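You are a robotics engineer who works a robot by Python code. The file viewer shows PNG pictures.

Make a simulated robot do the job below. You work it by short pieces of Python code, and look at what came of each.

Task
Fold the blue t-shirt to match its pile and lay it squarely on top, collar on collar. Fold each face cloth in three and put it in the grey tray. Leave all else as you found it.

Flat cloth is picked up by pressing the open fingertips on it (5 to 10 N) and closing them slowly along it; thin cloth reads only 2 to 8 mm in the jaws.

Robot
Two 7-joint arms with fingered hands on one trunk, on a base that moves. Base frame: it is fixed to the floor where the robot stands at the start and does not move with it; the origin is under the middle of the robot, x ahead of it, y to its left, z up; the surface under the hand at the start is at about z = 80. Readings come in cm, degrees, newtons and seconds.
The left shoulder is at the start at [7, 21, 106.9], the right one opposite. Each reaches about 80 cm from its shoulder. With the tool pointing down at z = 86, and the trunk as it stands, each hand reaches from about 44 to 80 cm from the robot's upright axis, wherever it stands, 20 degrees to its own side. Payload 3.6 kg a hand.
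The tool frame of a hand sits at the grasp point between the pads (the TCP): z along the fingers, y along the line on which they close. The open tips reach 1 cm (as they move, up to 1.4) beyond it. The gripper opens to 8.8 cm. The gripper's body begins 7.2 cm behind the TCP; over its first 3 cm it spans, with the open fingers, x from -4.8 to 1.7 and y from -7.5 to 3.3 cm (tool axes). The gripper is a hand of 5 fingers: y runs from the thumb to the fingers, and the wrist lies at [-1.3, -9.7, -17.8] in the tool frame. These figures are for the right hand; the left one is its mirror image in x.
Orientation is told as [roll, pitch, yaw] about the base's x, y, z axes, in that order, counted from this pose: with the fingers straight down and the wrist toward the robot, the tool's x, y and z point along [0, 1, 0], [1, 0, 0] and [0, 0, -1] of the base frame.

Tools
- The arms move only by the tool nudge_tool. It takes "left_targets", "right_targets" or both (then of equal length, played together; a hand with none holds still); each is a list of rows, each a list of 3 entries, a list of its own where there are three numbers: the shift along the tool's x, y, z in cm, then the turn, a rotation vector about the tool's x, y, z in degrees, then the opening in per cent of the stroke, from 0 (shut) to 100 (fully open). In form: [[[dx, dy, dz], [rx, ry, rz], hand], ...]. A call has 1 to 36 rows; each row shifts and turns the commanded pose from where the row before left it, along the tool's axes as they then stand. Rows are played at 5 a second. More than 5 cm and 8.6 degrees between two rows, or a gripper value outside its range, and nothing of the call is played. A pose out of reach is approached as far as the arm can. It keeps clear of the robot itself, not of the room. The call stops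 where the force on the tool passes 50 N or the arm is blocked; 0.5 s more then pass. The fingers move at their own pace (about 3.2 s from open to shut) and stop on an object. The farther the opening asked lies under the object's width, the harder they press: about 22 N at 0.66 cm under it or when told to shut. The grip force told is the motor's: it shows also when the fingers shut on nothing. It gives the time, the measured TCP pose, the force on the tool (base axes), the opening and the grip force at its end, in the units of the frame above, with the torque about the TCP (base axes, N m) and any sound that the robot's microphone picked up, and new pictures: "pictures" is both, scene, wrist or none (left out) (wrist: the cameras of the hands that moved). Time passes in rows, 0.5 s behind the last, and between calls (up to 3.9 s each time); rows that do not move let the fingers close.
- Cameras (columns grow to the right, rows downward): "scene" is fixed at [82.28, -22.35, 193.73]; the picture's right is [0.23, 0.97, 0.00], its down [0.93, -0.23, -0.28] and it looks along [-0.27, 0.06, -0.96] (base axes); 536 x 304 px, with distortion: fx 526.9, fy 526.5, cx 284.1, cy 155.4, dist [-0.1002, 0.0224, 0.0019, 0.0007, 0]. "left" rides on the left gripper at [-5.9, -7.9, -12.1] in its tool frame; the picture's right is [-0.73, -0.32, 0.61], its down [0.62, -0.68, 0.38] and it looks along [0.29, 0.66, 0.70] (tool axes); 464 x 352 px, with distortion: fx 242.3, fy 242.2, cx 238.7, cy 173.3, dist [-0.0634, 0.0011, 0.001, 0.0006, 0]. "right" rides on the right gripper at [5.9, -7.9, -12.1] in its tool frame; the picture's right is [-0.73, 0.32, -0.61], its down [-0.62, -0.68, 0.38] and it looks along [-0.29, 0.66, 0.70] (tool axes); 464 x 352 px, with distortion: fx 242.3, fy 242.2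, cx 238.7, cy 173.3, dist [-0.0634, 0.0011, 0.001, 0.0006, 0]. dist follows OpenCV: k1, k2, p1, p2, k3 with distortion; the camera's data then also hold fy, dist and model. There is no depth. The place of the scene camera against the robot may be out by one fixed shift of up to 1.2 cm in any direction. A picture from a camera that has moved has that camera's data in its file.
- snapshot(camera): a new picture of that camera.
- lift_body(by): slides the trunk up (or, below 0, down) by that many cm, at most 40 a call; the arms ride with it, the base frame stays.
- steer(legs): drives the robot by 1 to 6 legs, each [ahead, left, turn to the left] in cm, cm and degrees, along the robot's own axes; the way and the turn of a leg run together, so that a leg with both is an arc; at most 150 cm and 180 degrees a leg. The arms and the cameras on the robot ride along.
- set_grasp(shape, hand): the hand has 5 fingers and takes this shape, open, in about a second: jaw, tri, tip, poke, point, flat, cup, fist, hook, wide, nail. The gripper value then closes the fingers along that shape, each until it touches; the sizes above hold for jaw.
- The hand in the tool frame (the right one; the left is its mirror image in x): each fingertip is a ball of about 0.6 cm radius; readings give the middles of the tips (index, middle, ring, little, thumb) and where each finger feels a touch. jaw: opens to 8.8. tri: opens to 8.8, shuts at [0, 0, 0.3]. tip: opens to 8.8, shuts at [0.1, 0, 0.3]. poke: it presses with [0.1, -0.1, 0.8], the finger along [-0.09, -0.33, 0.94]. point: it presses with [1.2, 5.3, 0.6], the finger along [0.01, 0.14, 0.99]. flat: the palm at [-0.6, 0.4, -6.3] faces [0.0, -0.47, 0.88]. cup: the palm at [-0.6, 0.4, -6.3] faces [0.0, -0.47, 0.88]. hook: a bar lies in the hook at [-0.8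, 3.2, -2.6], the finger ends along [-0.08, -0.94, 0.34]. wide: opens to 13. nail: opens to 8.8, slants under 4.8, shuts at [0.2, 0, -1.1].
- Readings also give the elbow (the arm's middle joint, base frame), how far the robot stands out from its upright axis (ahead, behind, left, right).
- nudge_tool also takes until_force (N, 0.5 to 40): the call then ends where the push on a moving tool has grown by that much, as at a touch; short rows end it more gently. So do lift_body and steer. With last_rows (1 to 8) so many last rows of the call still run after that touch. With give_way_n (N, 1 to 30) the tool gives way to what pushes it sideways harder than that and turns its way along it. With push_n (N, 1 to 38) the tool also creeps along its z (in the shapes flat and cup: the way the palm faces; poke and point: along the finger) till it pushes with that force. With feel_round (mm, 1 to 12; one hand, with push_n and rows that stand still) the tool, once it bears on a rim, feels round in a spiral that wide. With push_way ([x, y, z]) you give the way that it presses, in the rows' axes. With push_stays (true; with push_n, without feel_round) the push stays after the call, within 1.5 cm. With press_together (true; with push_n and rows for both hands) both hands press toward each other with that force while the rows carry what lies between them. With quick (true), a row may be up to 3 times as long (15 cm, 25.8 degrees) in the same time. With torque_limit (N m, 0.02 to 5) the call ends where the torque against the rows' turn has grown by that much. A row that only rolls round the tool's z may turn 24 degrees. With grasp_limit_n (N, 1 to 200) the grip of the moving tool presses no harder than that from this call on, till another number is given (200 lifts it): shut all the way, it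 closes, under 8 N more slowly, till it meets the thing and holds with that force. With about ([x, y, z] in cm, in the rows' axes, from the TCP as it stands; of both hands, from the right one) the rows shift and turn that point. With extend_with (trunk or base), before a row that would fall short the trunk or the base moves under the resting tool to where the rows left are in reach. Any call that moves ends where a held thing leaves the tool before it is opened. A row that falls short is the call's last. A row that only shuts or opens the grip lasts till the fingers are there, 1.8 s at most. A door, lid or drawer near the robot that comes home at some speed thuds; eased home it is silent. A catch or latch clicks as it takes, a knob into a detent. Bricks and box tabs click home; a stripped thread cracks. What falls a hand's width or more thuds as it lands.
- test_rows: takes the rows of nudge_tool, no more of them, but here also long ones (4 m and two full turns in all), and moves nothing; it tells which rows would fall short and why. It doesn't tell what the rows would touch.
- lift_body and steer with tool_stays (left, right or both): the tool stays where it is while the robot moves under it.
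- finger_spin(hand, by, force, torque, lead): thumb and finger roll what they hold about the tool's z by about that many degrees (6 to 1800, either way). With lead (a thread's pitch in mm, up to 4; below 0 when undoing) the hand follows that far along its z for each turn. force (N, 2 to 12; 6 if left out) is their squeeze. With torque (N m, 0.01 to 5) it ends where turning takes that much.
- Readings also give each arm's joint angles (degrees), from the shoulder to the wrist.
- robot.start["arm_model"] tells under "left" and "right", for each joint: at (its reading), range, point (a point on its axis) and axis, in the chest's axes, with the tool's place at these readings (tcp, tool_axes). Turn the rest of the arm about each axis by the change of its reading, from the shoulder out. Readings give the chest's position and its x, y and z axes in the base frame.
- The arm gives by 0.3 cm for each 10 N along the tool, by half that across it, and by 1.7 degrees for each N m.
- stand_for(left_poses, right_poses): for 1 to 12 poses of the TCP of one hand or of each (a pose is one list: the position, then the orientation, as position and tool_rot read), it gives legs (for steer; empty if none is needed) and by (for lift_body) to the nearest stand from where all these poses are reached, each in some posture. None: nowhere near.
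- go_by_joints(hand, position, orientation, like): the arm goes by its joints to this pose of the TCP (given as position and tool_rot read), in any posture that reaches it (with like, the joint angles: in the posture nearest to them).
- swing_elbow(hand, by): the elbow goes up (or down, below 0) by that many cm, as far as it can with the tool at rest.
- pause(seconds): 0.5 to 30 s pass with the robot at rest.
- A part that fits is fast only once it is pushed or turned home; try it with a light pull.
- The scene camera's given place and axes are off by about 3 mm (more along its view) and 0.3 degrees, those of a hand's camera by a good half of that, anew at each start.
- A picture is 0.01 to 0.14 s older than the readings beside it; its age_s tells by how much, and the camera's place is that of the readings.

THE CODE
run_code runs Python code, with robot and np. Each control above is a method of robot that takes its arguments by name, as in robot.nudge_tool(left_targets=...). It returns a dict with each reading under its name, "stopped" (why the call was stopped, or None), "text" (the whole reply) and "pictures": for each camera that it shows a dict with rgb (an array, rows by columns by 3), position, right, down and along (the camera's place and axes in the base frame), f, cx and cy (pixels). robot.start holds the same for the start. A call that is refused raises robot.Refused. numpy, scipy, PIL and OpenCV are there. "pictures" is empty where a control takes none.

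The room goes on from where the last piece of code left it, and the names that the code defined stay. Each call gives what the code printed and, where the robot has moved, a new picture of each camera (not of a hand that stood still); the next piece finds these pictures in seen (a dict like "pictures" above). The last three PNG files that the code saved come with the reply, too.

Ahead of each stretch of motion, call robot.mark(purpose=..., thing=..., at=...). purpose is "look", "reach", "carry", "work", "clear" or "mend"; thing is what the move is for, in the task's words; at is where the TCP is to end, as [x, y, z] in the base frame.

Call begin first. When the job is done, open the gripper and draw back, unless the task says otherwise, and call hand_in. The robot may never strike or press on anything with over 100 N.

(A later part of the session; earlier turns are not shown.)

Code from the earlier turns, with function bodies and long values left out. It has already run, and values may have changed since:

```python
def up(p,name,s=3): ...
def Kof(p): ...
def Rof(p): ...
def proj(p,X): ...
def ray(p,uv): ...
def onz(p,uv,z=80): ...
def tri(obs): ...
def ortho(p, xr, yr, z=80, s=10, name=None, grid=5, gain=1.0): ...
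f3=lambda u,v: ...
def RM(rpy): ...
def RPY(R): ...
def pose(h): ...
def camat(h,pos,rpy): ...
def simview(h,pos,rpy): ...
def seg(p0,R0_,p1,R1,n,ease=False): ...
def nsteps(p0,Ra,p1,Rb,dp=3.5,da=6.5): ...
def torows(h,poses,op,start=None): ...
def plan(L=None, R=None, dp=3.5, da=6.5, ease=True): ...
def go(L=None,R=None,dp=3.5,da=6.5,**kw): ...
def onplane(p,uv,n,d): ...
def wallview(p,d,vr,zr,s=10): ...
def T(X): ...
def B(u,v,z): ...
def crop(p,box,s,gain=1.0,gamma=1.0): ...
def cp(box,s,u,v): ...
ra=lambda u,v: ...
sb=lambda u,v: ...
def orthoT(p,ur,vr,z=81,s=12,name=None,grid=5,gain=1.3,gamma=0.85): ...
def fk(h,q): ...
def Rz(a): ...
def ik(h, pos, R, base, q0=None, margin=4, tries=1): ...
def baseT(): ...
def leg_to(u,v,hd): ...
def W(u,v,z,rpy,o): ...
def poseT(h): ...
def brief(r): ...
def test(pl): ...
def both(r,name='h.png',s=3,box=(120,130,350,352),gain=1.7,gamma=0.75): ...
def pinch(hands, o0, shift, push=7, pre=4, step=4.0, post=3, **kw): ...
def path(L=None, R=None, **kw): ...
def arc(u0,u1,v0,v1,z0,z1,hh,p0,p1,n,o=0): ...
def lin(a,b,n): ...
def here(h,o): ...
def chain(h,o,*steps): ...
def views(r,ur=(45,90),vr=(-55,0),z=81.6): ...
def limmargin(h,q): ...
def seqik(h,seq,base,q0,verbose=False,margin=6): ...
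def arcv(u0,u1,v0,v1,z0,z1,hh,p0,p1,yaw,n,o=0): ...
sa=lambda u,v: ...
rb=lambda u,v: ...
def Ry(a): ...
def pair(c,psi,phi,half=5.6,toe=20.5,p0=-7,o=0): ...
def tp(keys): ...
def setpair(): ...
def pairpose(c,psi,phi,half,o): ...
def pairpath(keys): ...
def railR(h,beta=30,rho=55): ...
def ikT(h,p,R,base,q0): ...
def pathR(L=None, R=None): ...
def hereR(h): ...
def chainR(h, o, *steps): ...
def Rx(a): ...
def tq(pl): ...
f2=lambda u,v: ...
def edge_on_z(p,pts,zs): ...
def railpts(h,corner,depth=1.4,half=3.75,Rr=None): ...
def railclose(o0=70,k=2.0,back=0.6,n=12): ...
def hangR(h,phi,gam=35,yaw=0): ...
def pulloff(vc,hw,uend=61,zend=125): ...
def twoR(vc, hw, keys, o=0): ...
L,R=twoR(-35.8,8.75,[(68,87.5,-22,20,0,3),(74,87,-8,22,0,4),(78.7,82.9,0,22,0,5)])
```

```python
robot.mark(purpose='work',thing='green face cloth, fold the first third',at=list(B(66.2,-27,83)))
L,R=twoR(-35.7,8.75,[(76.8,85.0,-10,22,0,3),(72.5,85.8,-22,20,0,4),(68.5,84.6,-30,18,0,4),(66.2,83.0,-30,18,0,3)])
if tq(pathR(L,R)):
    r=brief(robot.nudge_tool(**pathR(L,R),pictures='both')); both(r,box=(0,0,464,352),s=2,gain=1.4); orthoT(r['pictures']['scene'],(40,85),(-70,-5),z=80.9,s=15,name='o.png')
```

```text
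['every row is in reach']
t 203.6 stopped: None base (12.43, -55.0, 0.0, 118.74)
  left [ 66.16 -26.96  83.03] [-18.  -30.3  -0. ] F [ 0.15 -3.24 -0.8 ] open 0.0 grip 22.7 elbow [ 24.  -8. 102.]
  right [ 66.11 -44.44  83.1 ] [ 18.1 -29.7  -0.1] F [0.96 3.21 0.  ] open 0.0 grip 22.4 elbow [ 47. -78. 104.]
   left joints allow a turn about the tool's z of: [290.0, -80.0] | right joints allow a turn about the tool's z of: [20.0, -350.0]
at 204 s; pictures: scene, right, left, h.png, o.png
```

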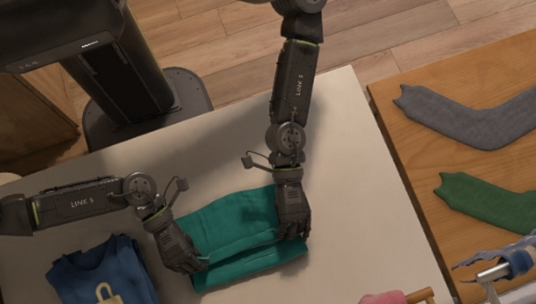

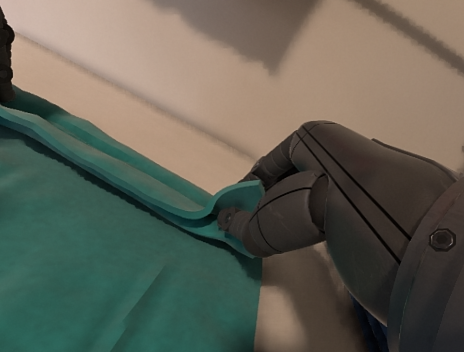

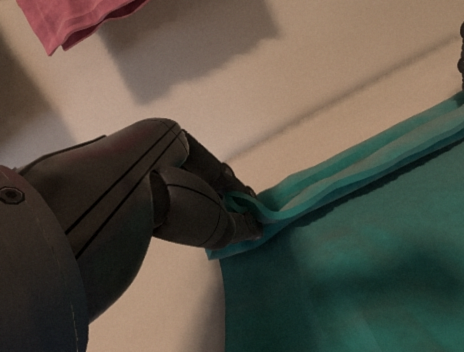

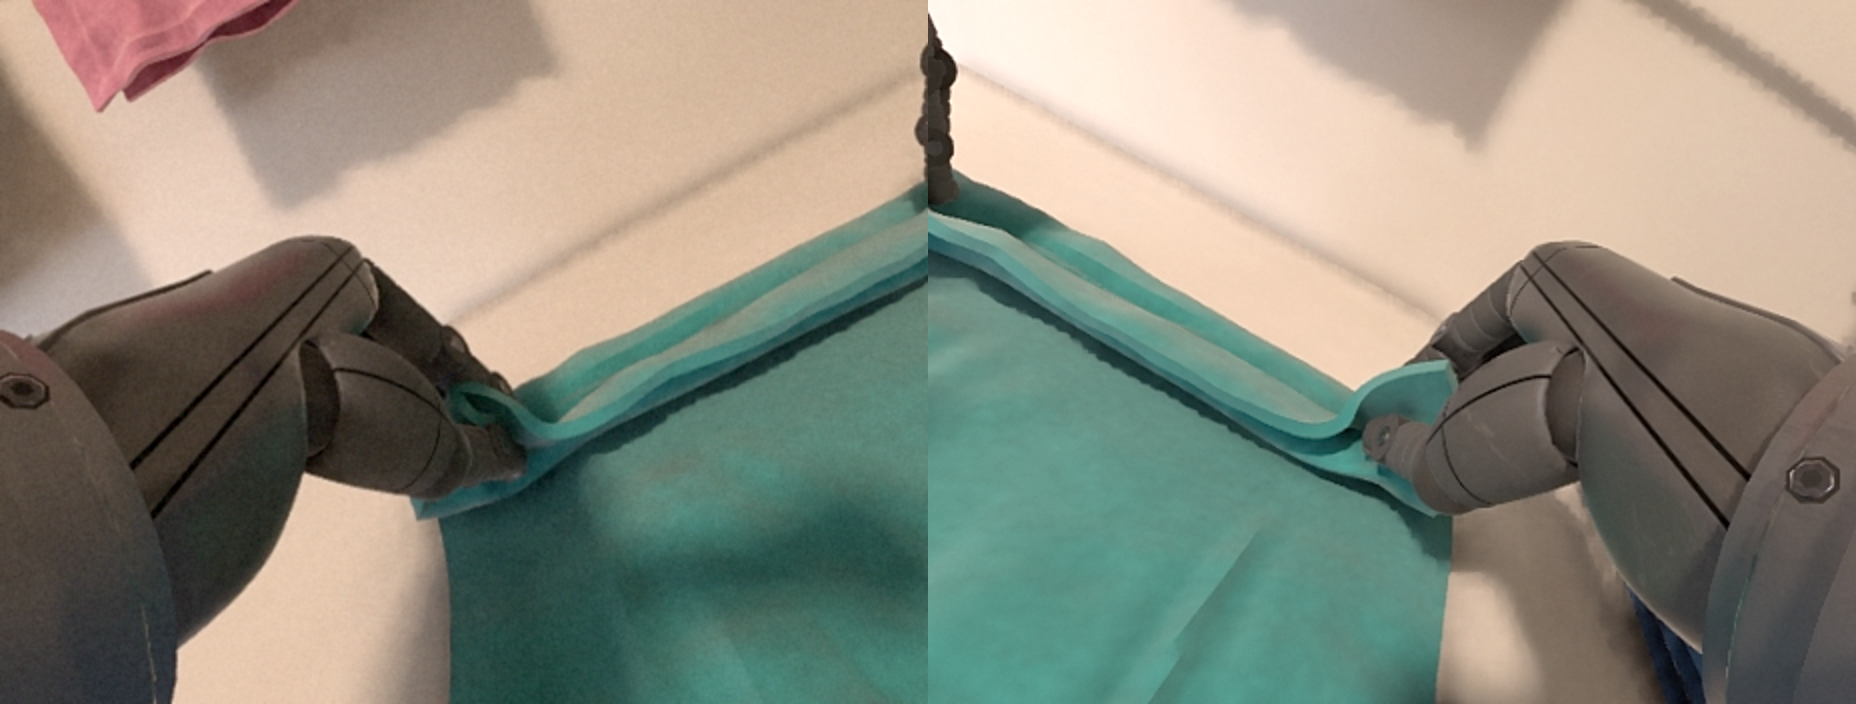

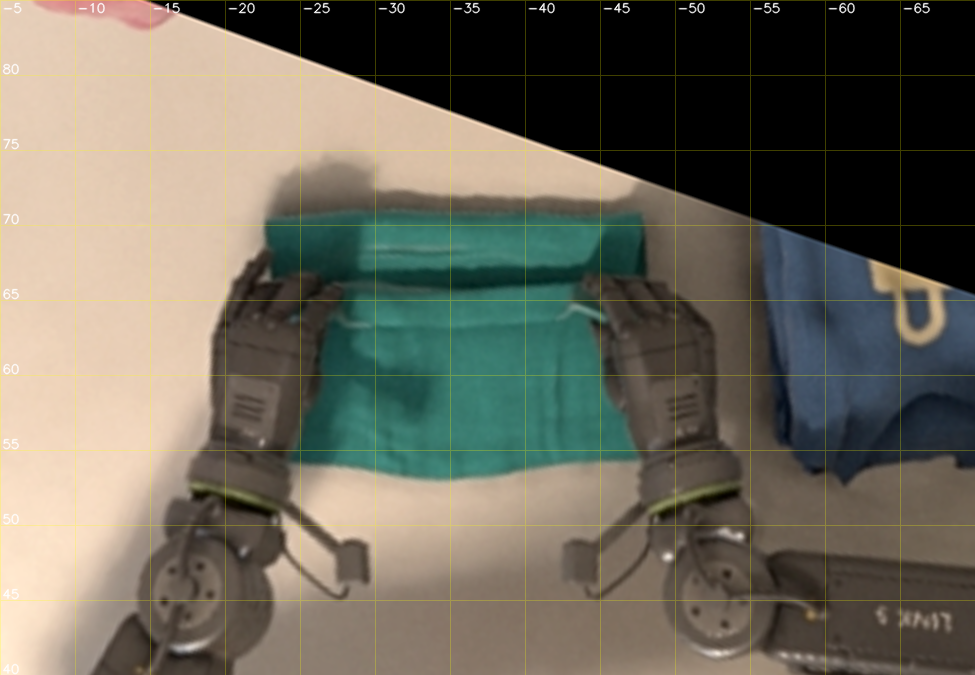

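```python
robot.mark(purpose='mend',thing='green face cloth, first fold',at=list(B(69.7,-27,83)))
L,R=twoR(-35.7,8.75,[(70.5,86.3,-27,19,0,3),(75.5,84.6,-22,19,0,3),(73,84.6,-28,18,0,3),(69.7,83.1,-30,18,0,3)])
if tq(pathR(L,R)):
    r=brief(robot.nudge_tool(**pathR(L,R),pictures='both')); both(r,box=(0,0,464,352),s=2,gain=1.4); orthoT(r['pictures']['scene'],(40,85),(-70,-5),z=80.9,s=15,name='o.png')
```

```text
['every row is in reach']
t 206.4 stopped: None base (12.43, -55.0, 0.0, 118.75)
  left [ 69.63 -26.82  83.07] [-17.7 -29.7   0.2] F [-0.1  -3.61 -1.  ] open 0.0 grip 21.7 elbow [ 27.  -9. 101.]
  right [ 69.7  -44.38  83.09] [ 18.1 -29.8   0.1] F [0.99 3.51 0.  ] open 0.0 grip 21.7 elbow [ 47. -77. 105.]
   left joints allow a turn about the tool's z of: [290.0, -80.0] | right joints allow a turn about the tool's z of: [40.0, -350.0]
at 206 s; pictures: scene, right, left, h.png, o.png
```

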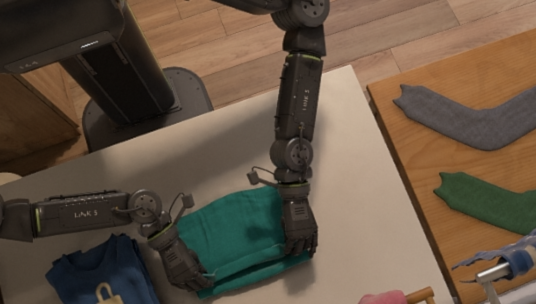

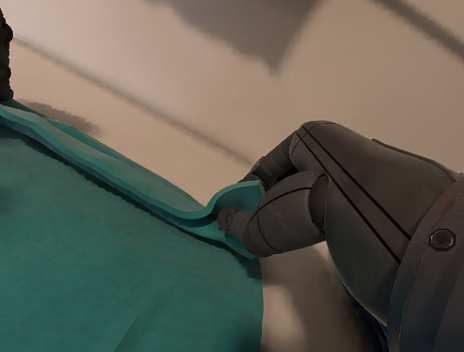

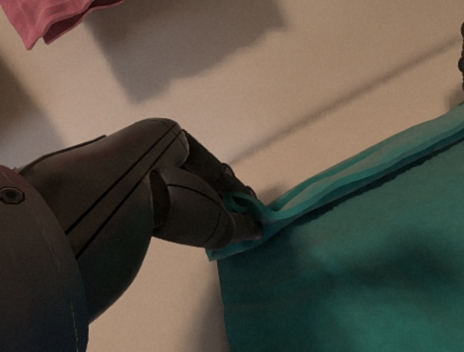

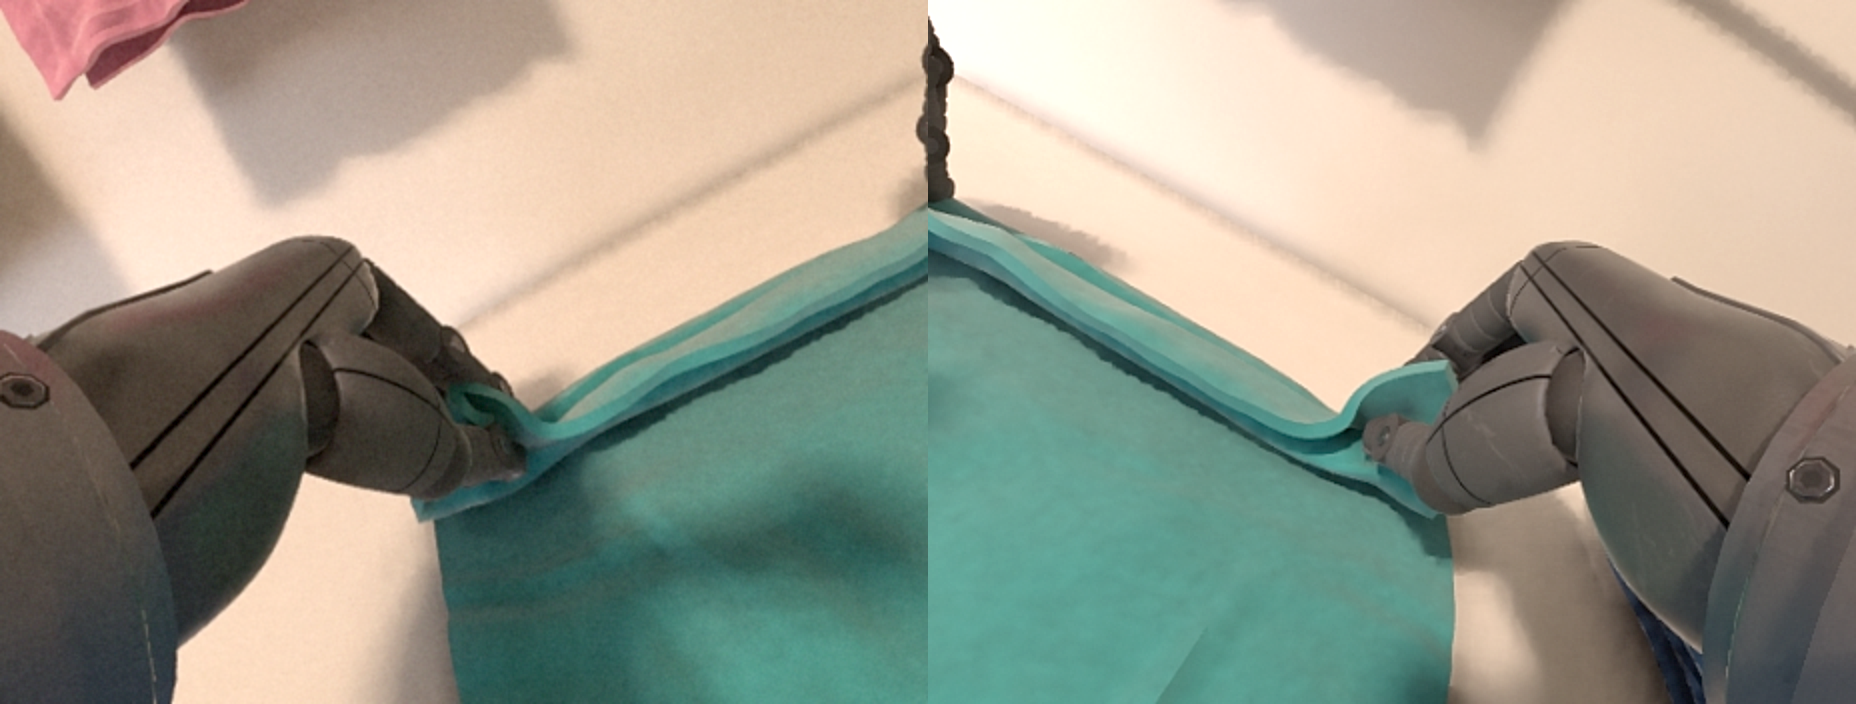

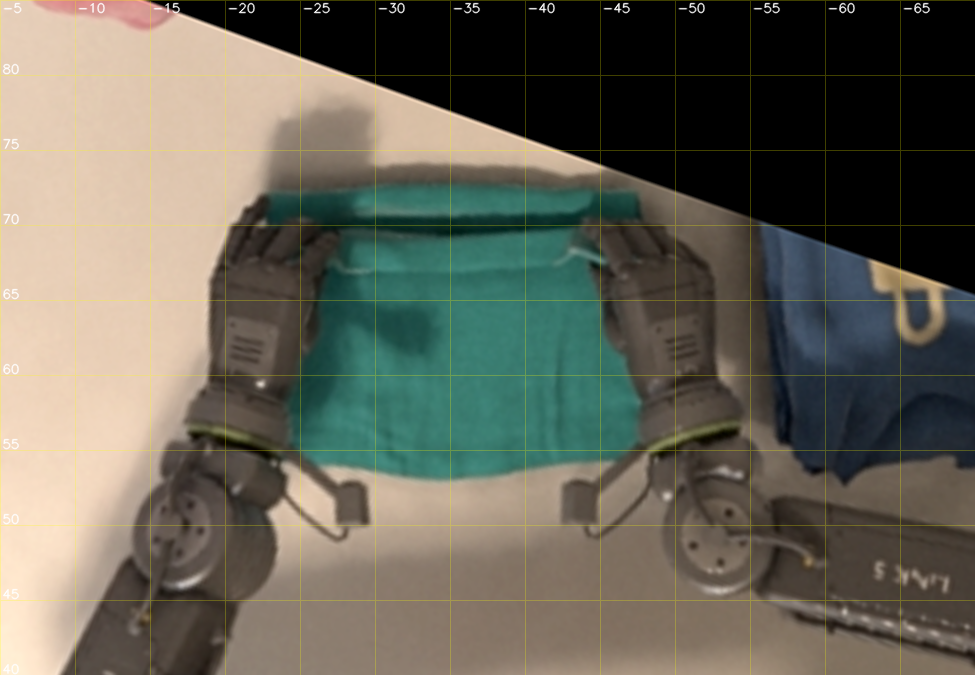

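```python
robot.mark(purpose='clear',thing='green face cloth',at=list(B(55.5,-26.5,88)))
L,R=twoR(-35.6,8.75,[(69.3,83.2,-25,16,18,2),(67.3,83.1,-10,10,38,4),(63,82.8,0,4,45,5),(58.5,82.8,2,0,45,5),(56,89,0,0,45,5,-35.4,9.6)])
if tq(pathR(L,R)):
    r=brief(robot.nudge_tool(**pathR(L,R),pictures='both')); both(r,box=(0,0,464,352),s=2,gain=1.4); orthoT(r['pictures']['scene'],(40,85),(-70,-5),z=80.9,s=15,name='o.png')
```

```text
['every row is in reach']
t 211.8 stopped: None base (12.43, -55.0, 0.0, 118.94)
  left [ 56.01 -25.78  88.99] [ 0.1 -0.1 -0.4] F [-0.02 -0.2  -0.4 ] open 3.97 grip 0.1 elbow [ 26.  -4. 114.]
  right [ 55.98 -45.11  88.93] [-0.3  0.  -0.3] F [-0.2   0.02 -0.2 ] open 3.76 grip 0.1 elbow [ 50. -72. 120.]
   left joints allow a turn about the tool's z of: [170.0, -20.0] | right joints allow a turn about the tool's z of: [50.0, -80.0]
at 212 s; pictures: scene, right, left, h.png, o.png
```

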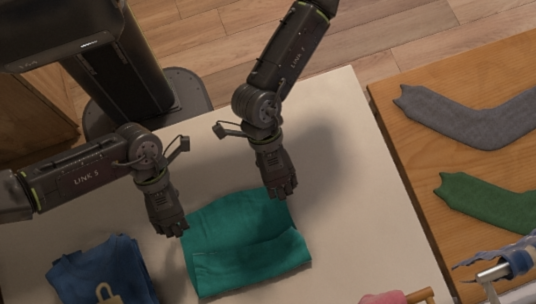

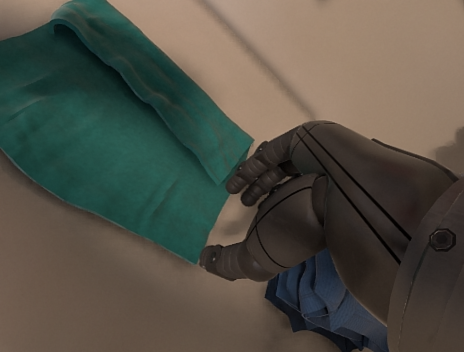

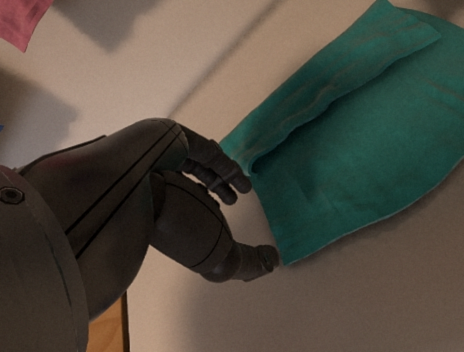

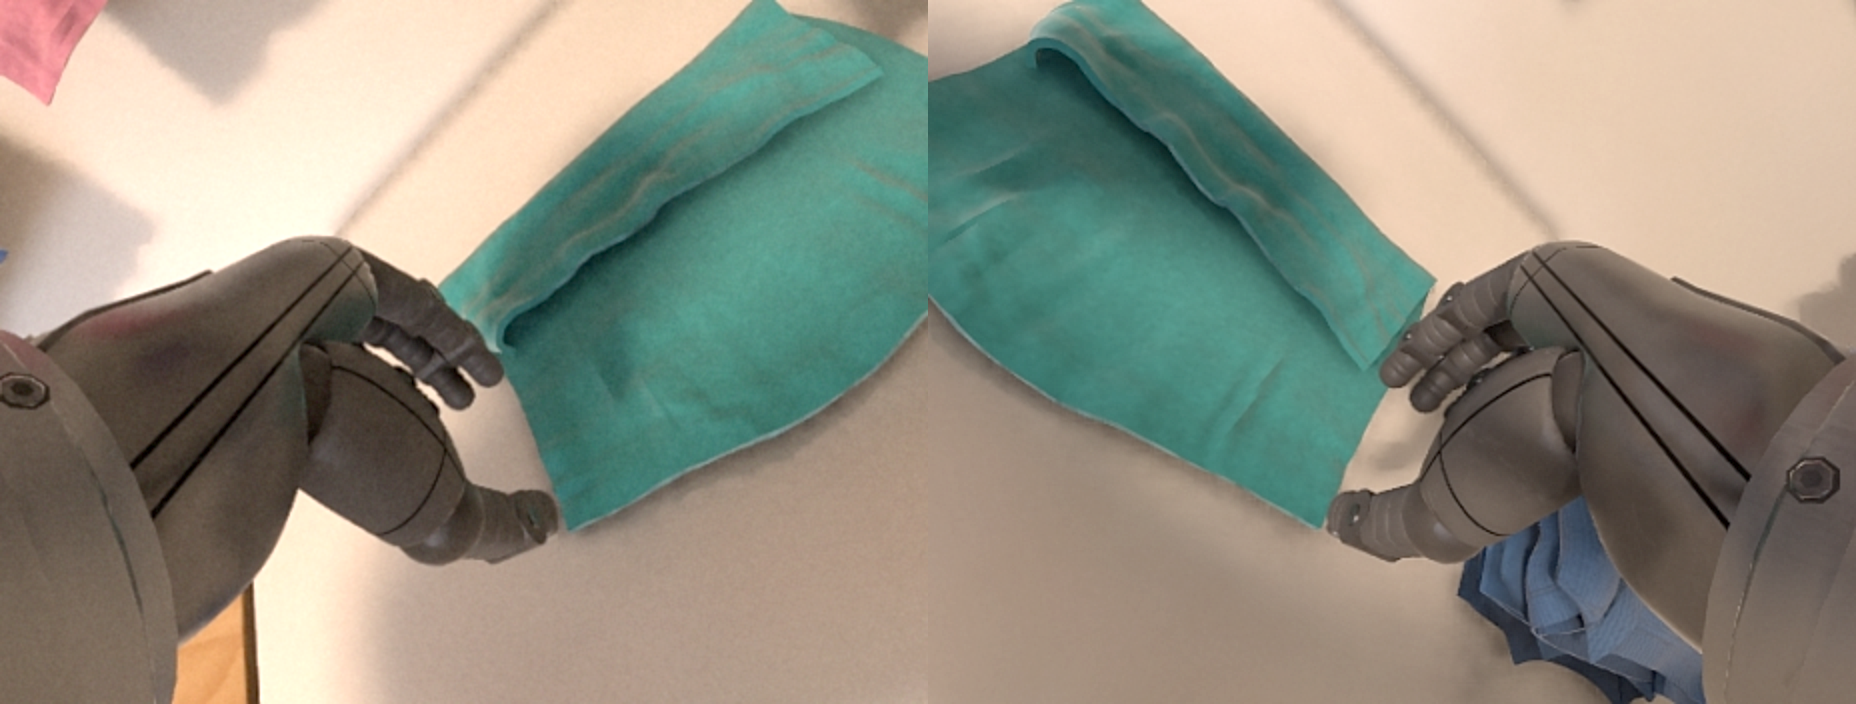

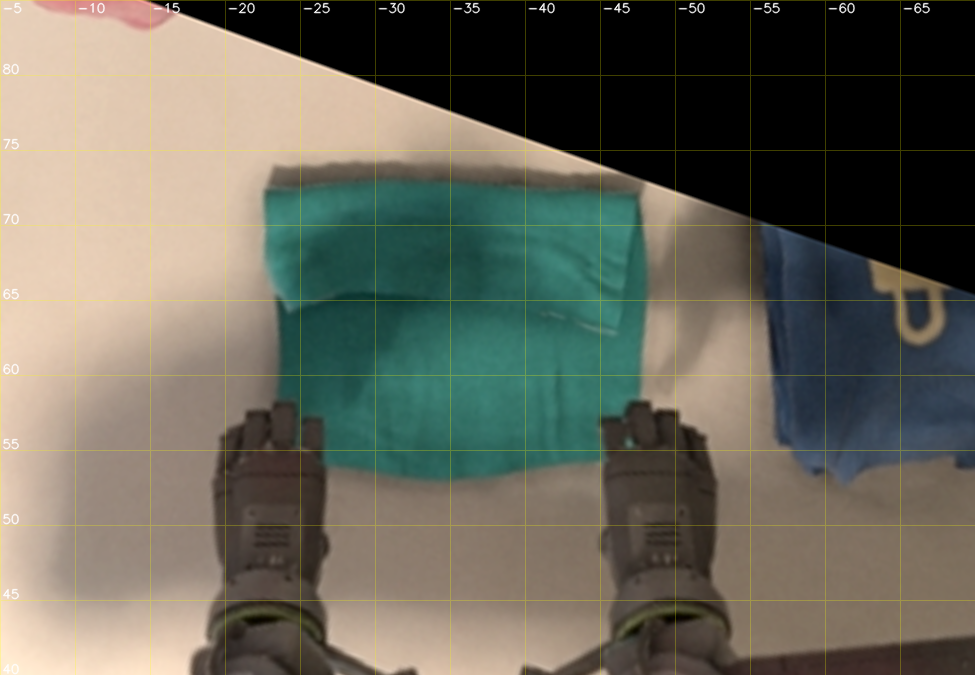

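```python
PL,PR=r['pictures']['left'],r['pictures']['right']
print(T(onz(PL,[f2(567,531),f2(620,505)],80.6)),T(onz(PR,[f2(395,528),f2(340,495),f2(437,369)],80.6)))
robot.mark(purpose='reach',thing='green face cloth, free end',at=list(B(55.7,-26,81.2)))
L=chain('left',45,((55.6,-26.0,83,(0,-3,0),45),3),((55.6,-26.0,81.3,(0,-3,0),45),4)); R=chain('right',45,((55.7,-44.6,83,(0,-3,0),45),3),((55.7,-44.6,81.3,(0,-3,0),45),4))
if tq(path(L,R)):
    r=brief(robot.nudge_tool(**path(L,R),until_force=5))
    r=pinch(['left','right'],45,{'left':(1.5,0,0),'right':(1.5,0,0)}); both(r,box=(0,0,464,352),s=2,gain=1.4); orthoT(r['pictures']['scene'],(40,85),(-70,-5),z=80.9,s=15,name='o.png'); print(r['left_fingertips'],r['right_fingertips'])
```

```text
[[ 55.33 -23.16  80.6 ]
 [ 55.   -25.89  80.6 ]] [[ 55.45 -47.82  80.6 ]
 [ 55.33 -44.83  80.6 ]
 [ 64.01 -46.08  80.6 ]]
['every row is in reach']
t 216.0 stopped: None base (12.43, -55.0, 0.0, 118.63)
  left [ 55.65 -26.08  81.31] [-0.1 -3.2  0.1] F [ 0.67 -0.28  0.6 ] open 3.97 grip 0.1 elbow [ 27.  -5. 110.]
  right [ 55.84 -44.61  81.31] [-0.  -3.2 -0. ] F [-0.24  0.53  0.7 ] open 3.76 grip 0.0 elbow [ 49. -72. 111.]
   left joints allow a turn about the tool's z of: [30.0, -30.0] | right joints allow a turn about the tool's z of: [40.0, -90.0]
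t 220.4 stopped: None base (12.44, -55.01, 0.0, 118.63)
  left [ 57.22 -26.3   81.08] [-0.2 -3.5  0. ] F [-0.7  -2.74  7.1 ] open 0.65 grip 21.8 elbow [ 28.  -5. 110.]
  right [ 57.3  -44.63  81.1 ] [ 0.  -3.4 -0.1] F [-0.46 -1.46  6.8 ] open 0.47 grip 21.6 elbow [ 49. -72. 111.]
   left joints allow a turn about the tool's z of: [30.0, -30.0] | right joints allow a turn about the tool's z of: [40.0, -90.0]
[[-0.08, 1.04, 0.31], [0.86, 0.91, 0.23], [2.3, 0.48, -0.03], [3.64, 0.83, -1.0], [0.17, -0.25, 0.05]] [[0.87, 0.74, 0.19], [-0.85, 0.75, 0.18], [-2.33, 0.39, 0.06], [-3.61, 0.51, -0.96], [0.0, -0.2, 0.04]]
at 220 s; pictures: scene, right, left, h.png, o.png
```

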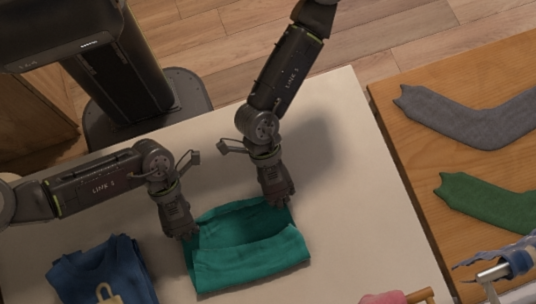

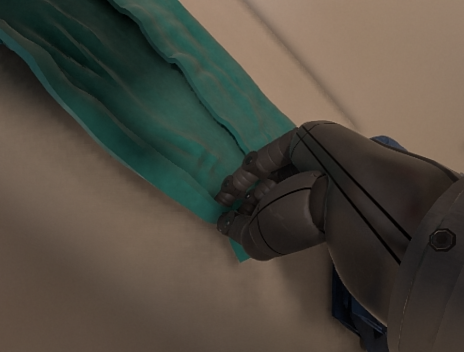

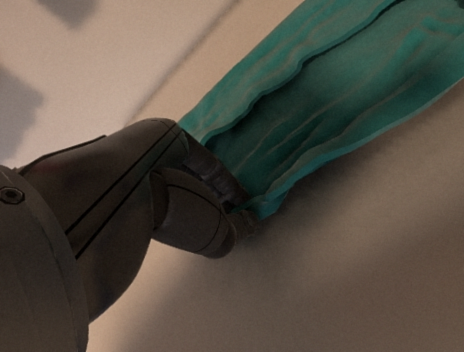

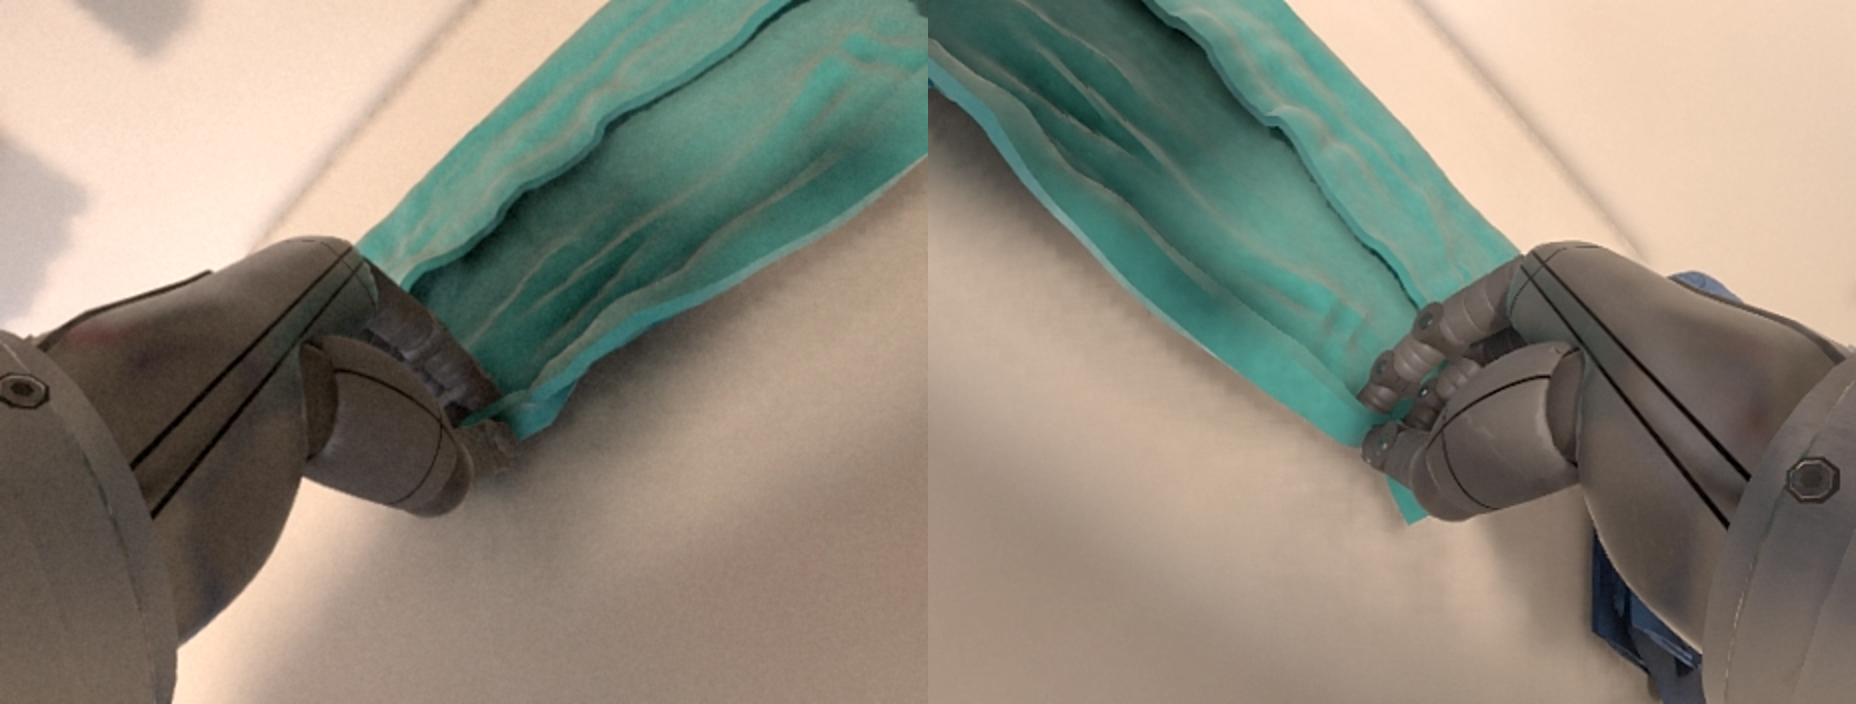

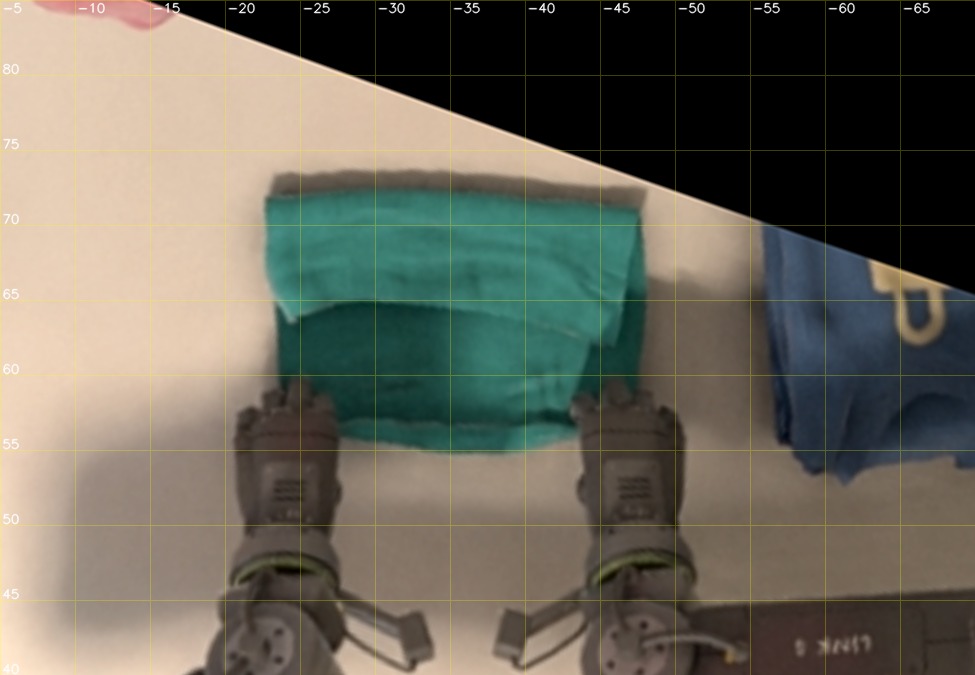

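```python
AL=arc(57.2,66.8,-26.3,-26.1,81.1,83.2,3.8,-3,15,12); AR=arc(57.3,65.8,-44.6,-44.6,81.1,83.2,3.5,-3,15,12)
robot.mark(purpose='work',thing='green face cloth, fold the second third',at=list(B(66.8,-26.1,83.2)))
if tq(path(AL,AR)):
    r=brief(robot.nudge_tool(**path(AL,AR),pictures='both')); both(r,box=(0,0,464,352),s=2,gain=1.4); orthoT(r['pictures']['scene'],(40,85),(-70,-5),z=81.1,s=15,name='o.png')
```

```text
['every row is in reach']
t 223.4 stopped: None base (12.43, -55.0, 0.0, 118.73)
  left [ 66.82 -25.97  82.84] [-0.1 15.4 -0.1] F [ 0.32 -3.46  0.3 ] open 0.27 grip 21.4 elbow [ 37. -11. 108.]
  right [ 65.85 -44.4   82.94] [ 0.2 15.   0.4] F [-0.48  3.88  0.4 ] open 0.44 grip 22.1 elbow [ 49. -71. 111.]
   left joints allow a turn about the tool's z of: [80.0, -90.0] | right joints allow a turn about the tool's z of: [40.0, -90.0]
at 223 s; pictures: scene, right, left, h.png, o.png
```

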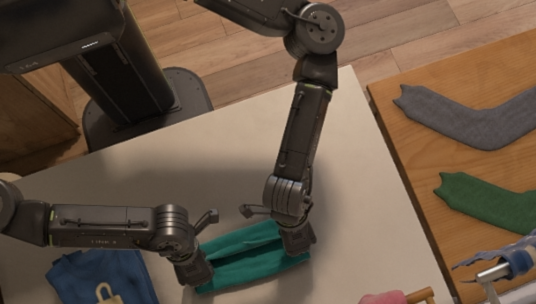

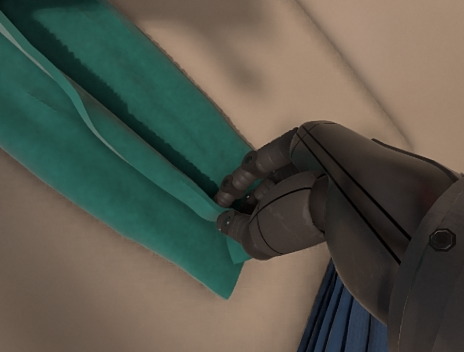

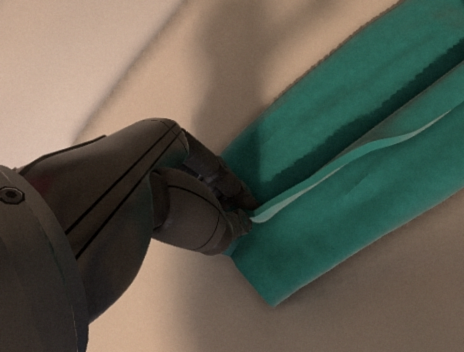

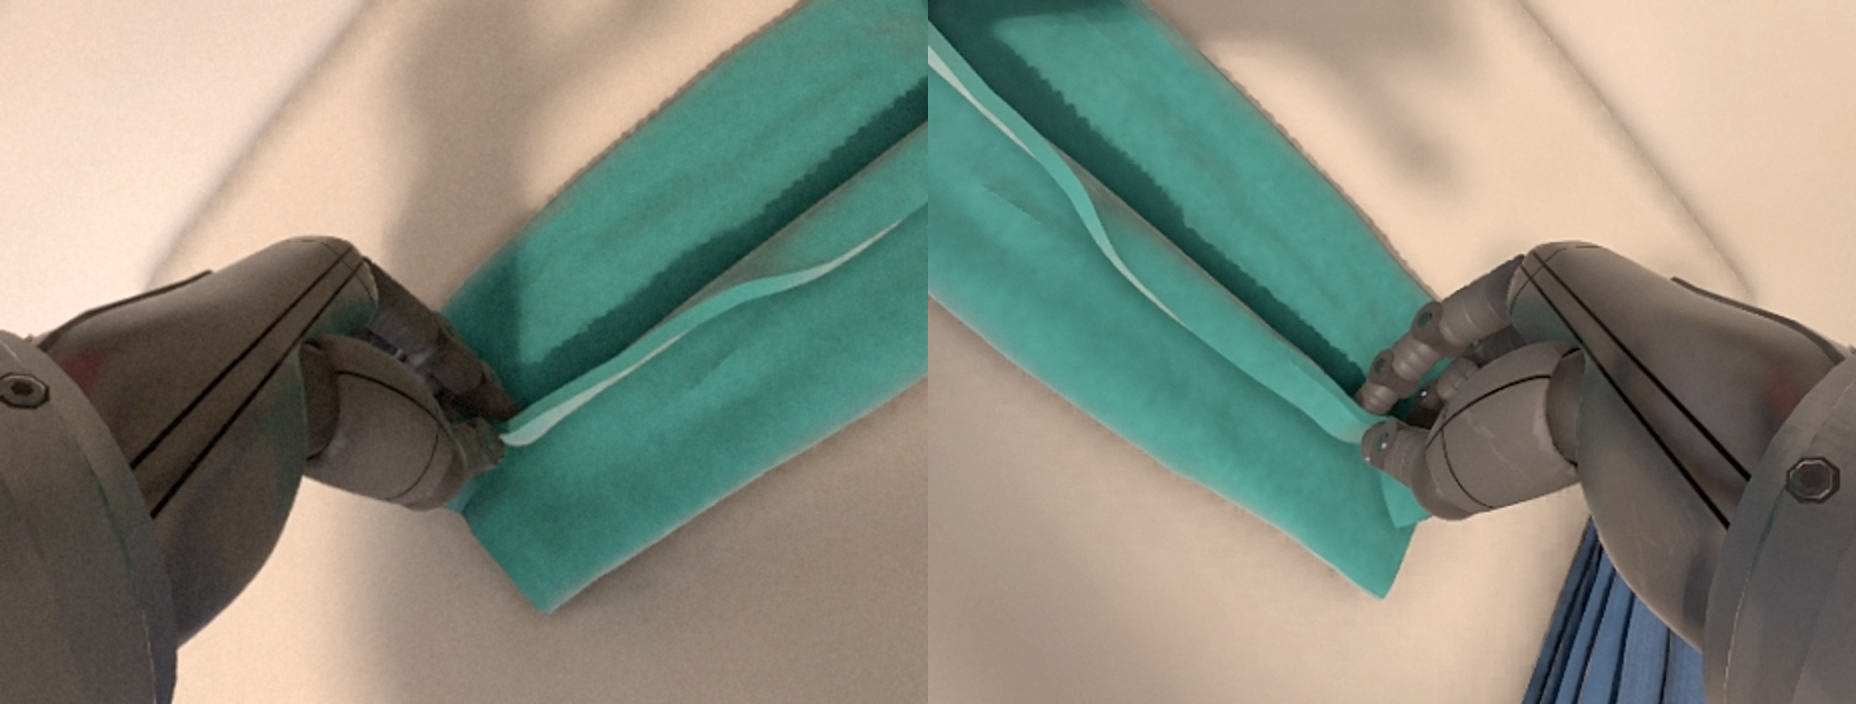

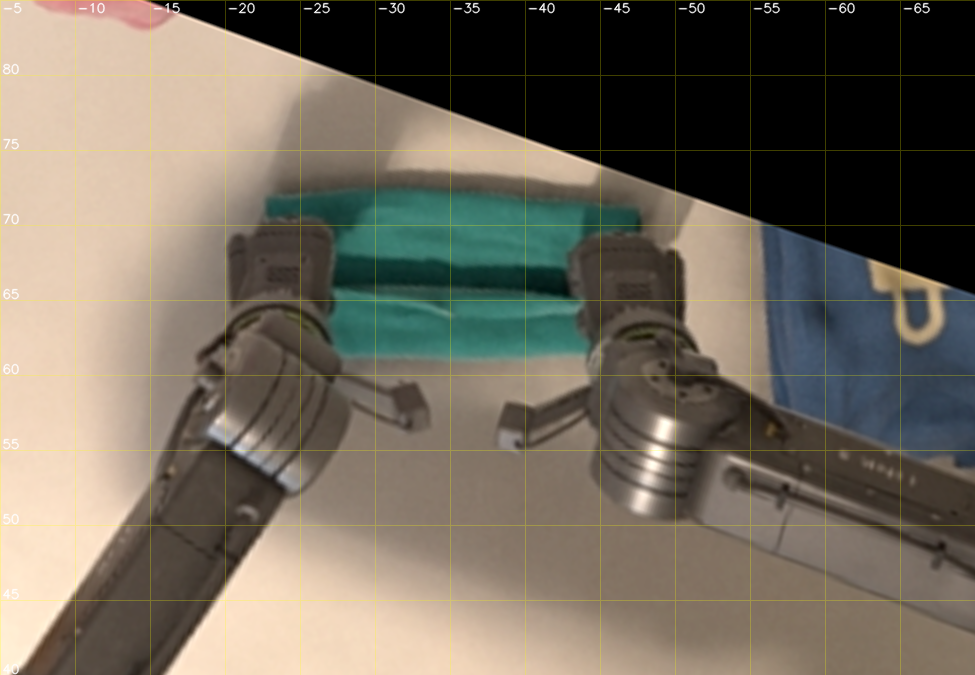

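```python
L=chain('left',0,((68.9,-26.1,83.0,(0,15,0),0),3),((69.1,-26.1,83.0,(0,14,0),20),2),((70.8,-26.1,83.0,(0,9,0),40),4),((75.5,-26.1,83.0,(0,2,0),45),5),((72,-24,92,(0,-3,0),45),5))
R=chain('right',0,((67.0,-44.4,83.0,(0,15,0),0),3),((67.2,-44.4,83.0,(0,14,0),20),2),((68.9,-44.4,83.0,(0,9,0),40),4),((74.5,-44.4,83.0,(0,2,0),45),5),((71,-46,92,(0,-3,25),45),5))
robot.mark(purpose='clear',thing='green face cloth',at=list(B(71,-46,92)))
if tq(path(L,R)):
    r=brief(robot.nudge_tool(**path(L,R),pictures='both')); both(r,box=(0,0,464,352),s=2,gain=1.4); orthoT(r['pictures']['scene'],(40,85),(-70,-5),z=81.3,s=15,name='o.png')
```

```text
['every row is in reach']
t 227.8 stopped: None base (12.43, -55.0, 0.0, 118.64)
  left [ 71.96 -23.88  91.94] [ 0.1 -2.7  0.3] F [ 0.27 -0.33  0.5 ] open 3.84 grip 0.0 elbow [ 35.  -9. 111.]
  right [ 71.02 -46.19  91.9 ] [ 0.1 -2.9 25. ] F [-0.3   0.03 -0.3 ] open 3.82 grip 0.2 elbow [ 49. -78. 112.]
   left joints allow a turn about the tool's z of: [90.0, -100.0] | right joints allow a turn about the tool's z of: [70.0, -80.0]
at 228 s; pictures: scene, right, left, h.png, o.png
```

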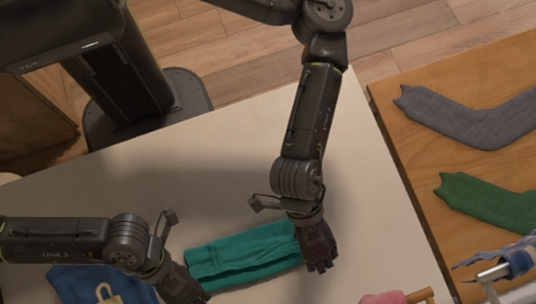

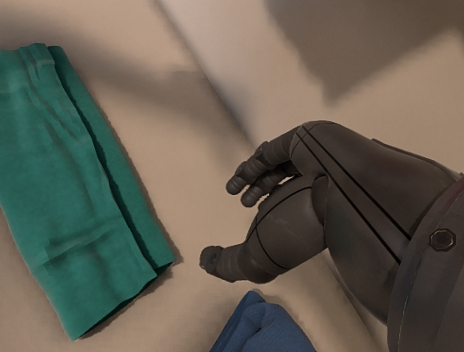

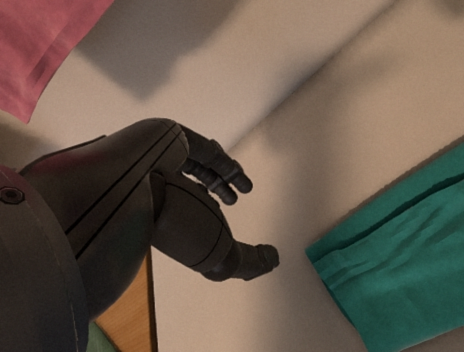

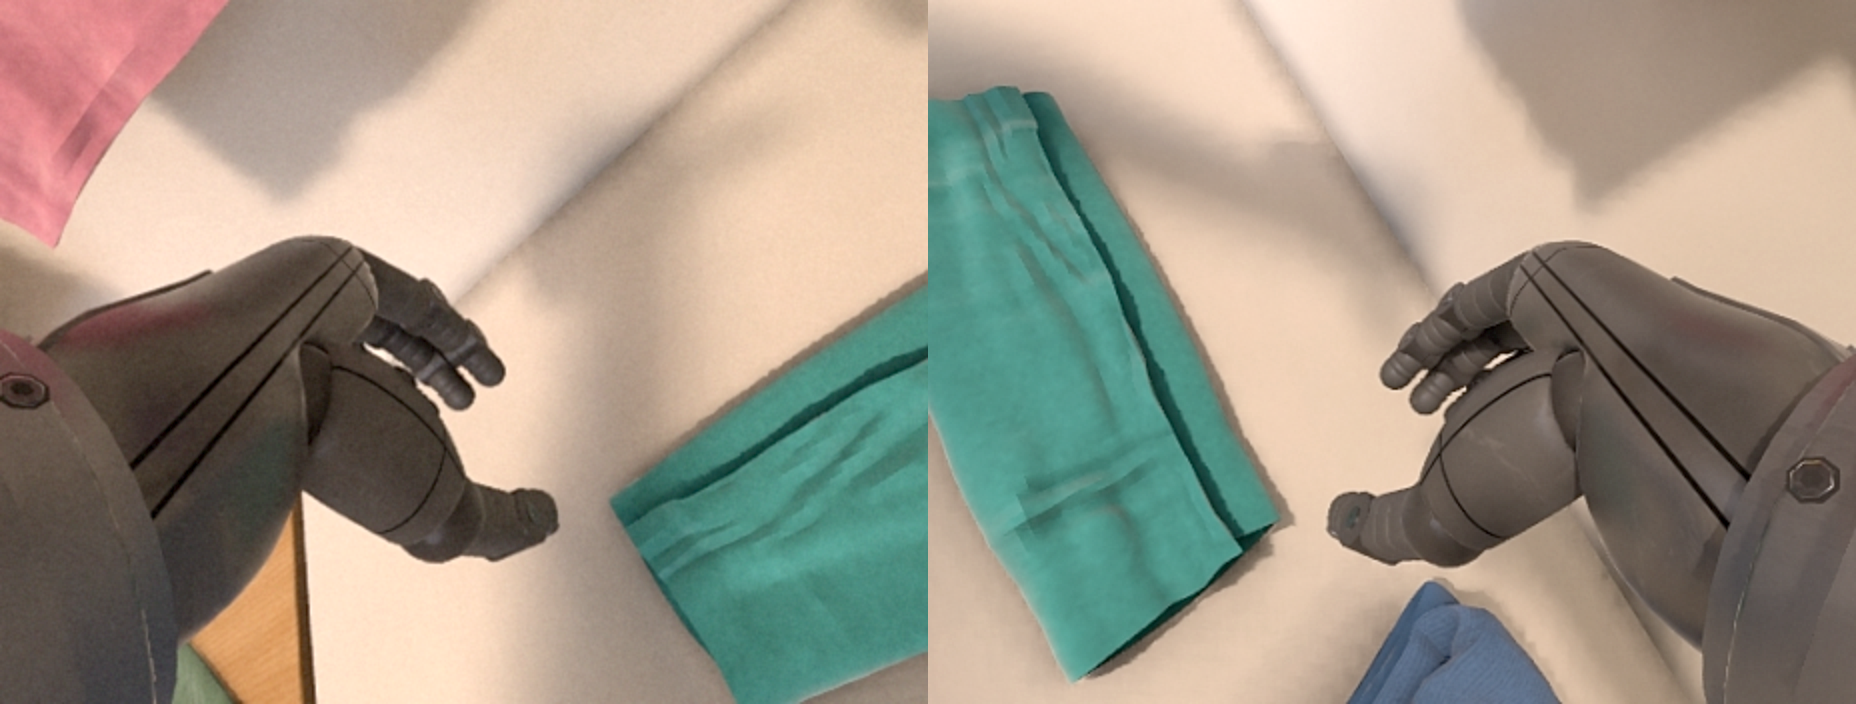

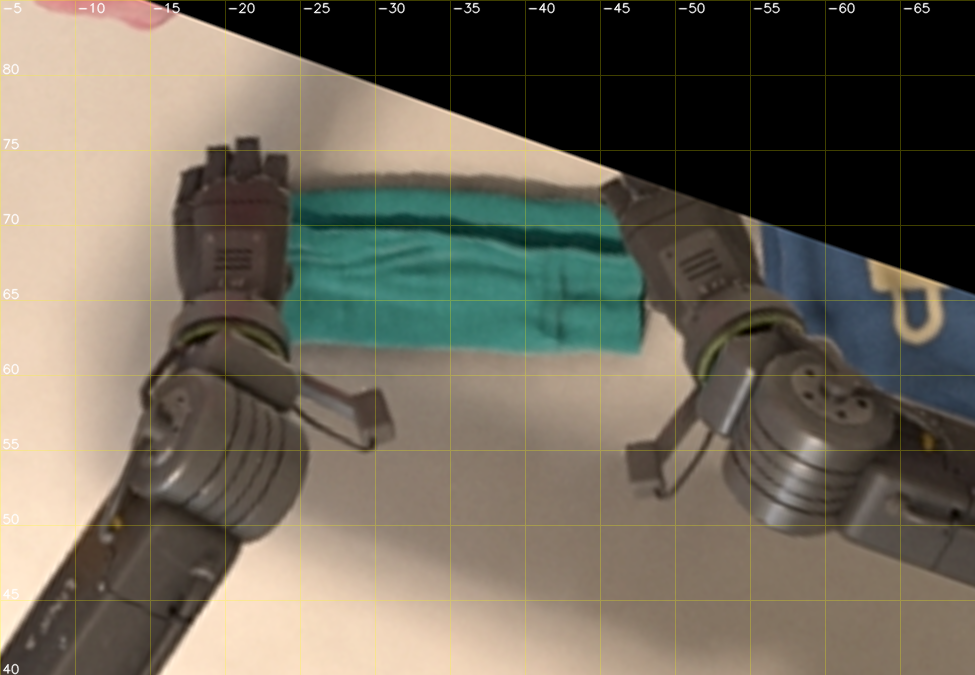

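```python
PR=r['pictures']['right']; print(T(onz(PR,[f2(147,682),f2(313,550),f2(352,523)],81.0)))
robot.mark(purpose='reach',thing='folded green face cloth',at=list(B(66.7,-45.6,81.4)))
R=chain('right',45,((67,-45.5,87,(0,-5,80),55),8),((66.7,-45.5,83.2,(0,-6,88),55),3),((66.7,-45.5,81.4,(0,-6,88),55),4))
if tq(path(None,R)):
    r=brief(robot.nudge_tool(**path(None,R),until_force=5,pictures='wrist')); P1=r['pictures']['right']
    r=pinch(['right'],55,{'right':(0,2.0,0)},push=7); print(r['right_fingertips'])
    both({'left':P1,'right':r['pictures']['right']},box=(0,0,464,352),s=2,gain=1.4); orthoT(r['pictures']['scene'],(40,85),(-70,-5),z=81.3,s=15,name='o.png')
```

```text
[[ 62.07 -47.6   81.  ]
 [ 69.49 -47.49  81.  ]
 [ 71.73 -47.62  81.  ]]
['every row is in reach']
t 233.2 stopped: None base (12.43, -55.0, 0.0, 118.79)
  left [ 71.93 -23.9   91.94] [-0.  -2.8  0.3] F [0.42 0.15 0.4 ] open 3.84 grip 0.0 elbow [ 35.  -9. 111.]
  right [ 66.68 -45.42  81.57] [ 0.2 -5.9 87.8] F [-0.63 -0.23  3.3 ] open 4.79 grip 0.1 elbow [ 47. -77. 105.]
   right joints allow a turn about the tool's z of: [20.0, -20.0]
t 237.7 stopped: None base (12.43, -55.0, 0.0, 118.79)
  left [ 71.92 -23.9   91.95] [-0.  -2.8  0.3] F [0.31 0.07 0.3 ] open 3.84 grip 0.2 elbow [ 36.  -9. 111.]
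  right [ 66.7  -43.5   81.63] [ 0.2 -5.9 87.8] F [ 0.1  -1.82  7.7 ] open 1.23 grip 22.0 elbow [ 47. -75. 105.]
   right joints allow a turn about the tool's z of: [20.0, -20.0]
[[0.51, 1.13, 0.23], [-0.95, 1.26, 0.22], [-2.27, 0.87, 0.08], [-3.67, 0.99, -0.92], [0.13, -0.75, 0.19]]
at 238 s; pictures: scene, right, h.png, o.png
```

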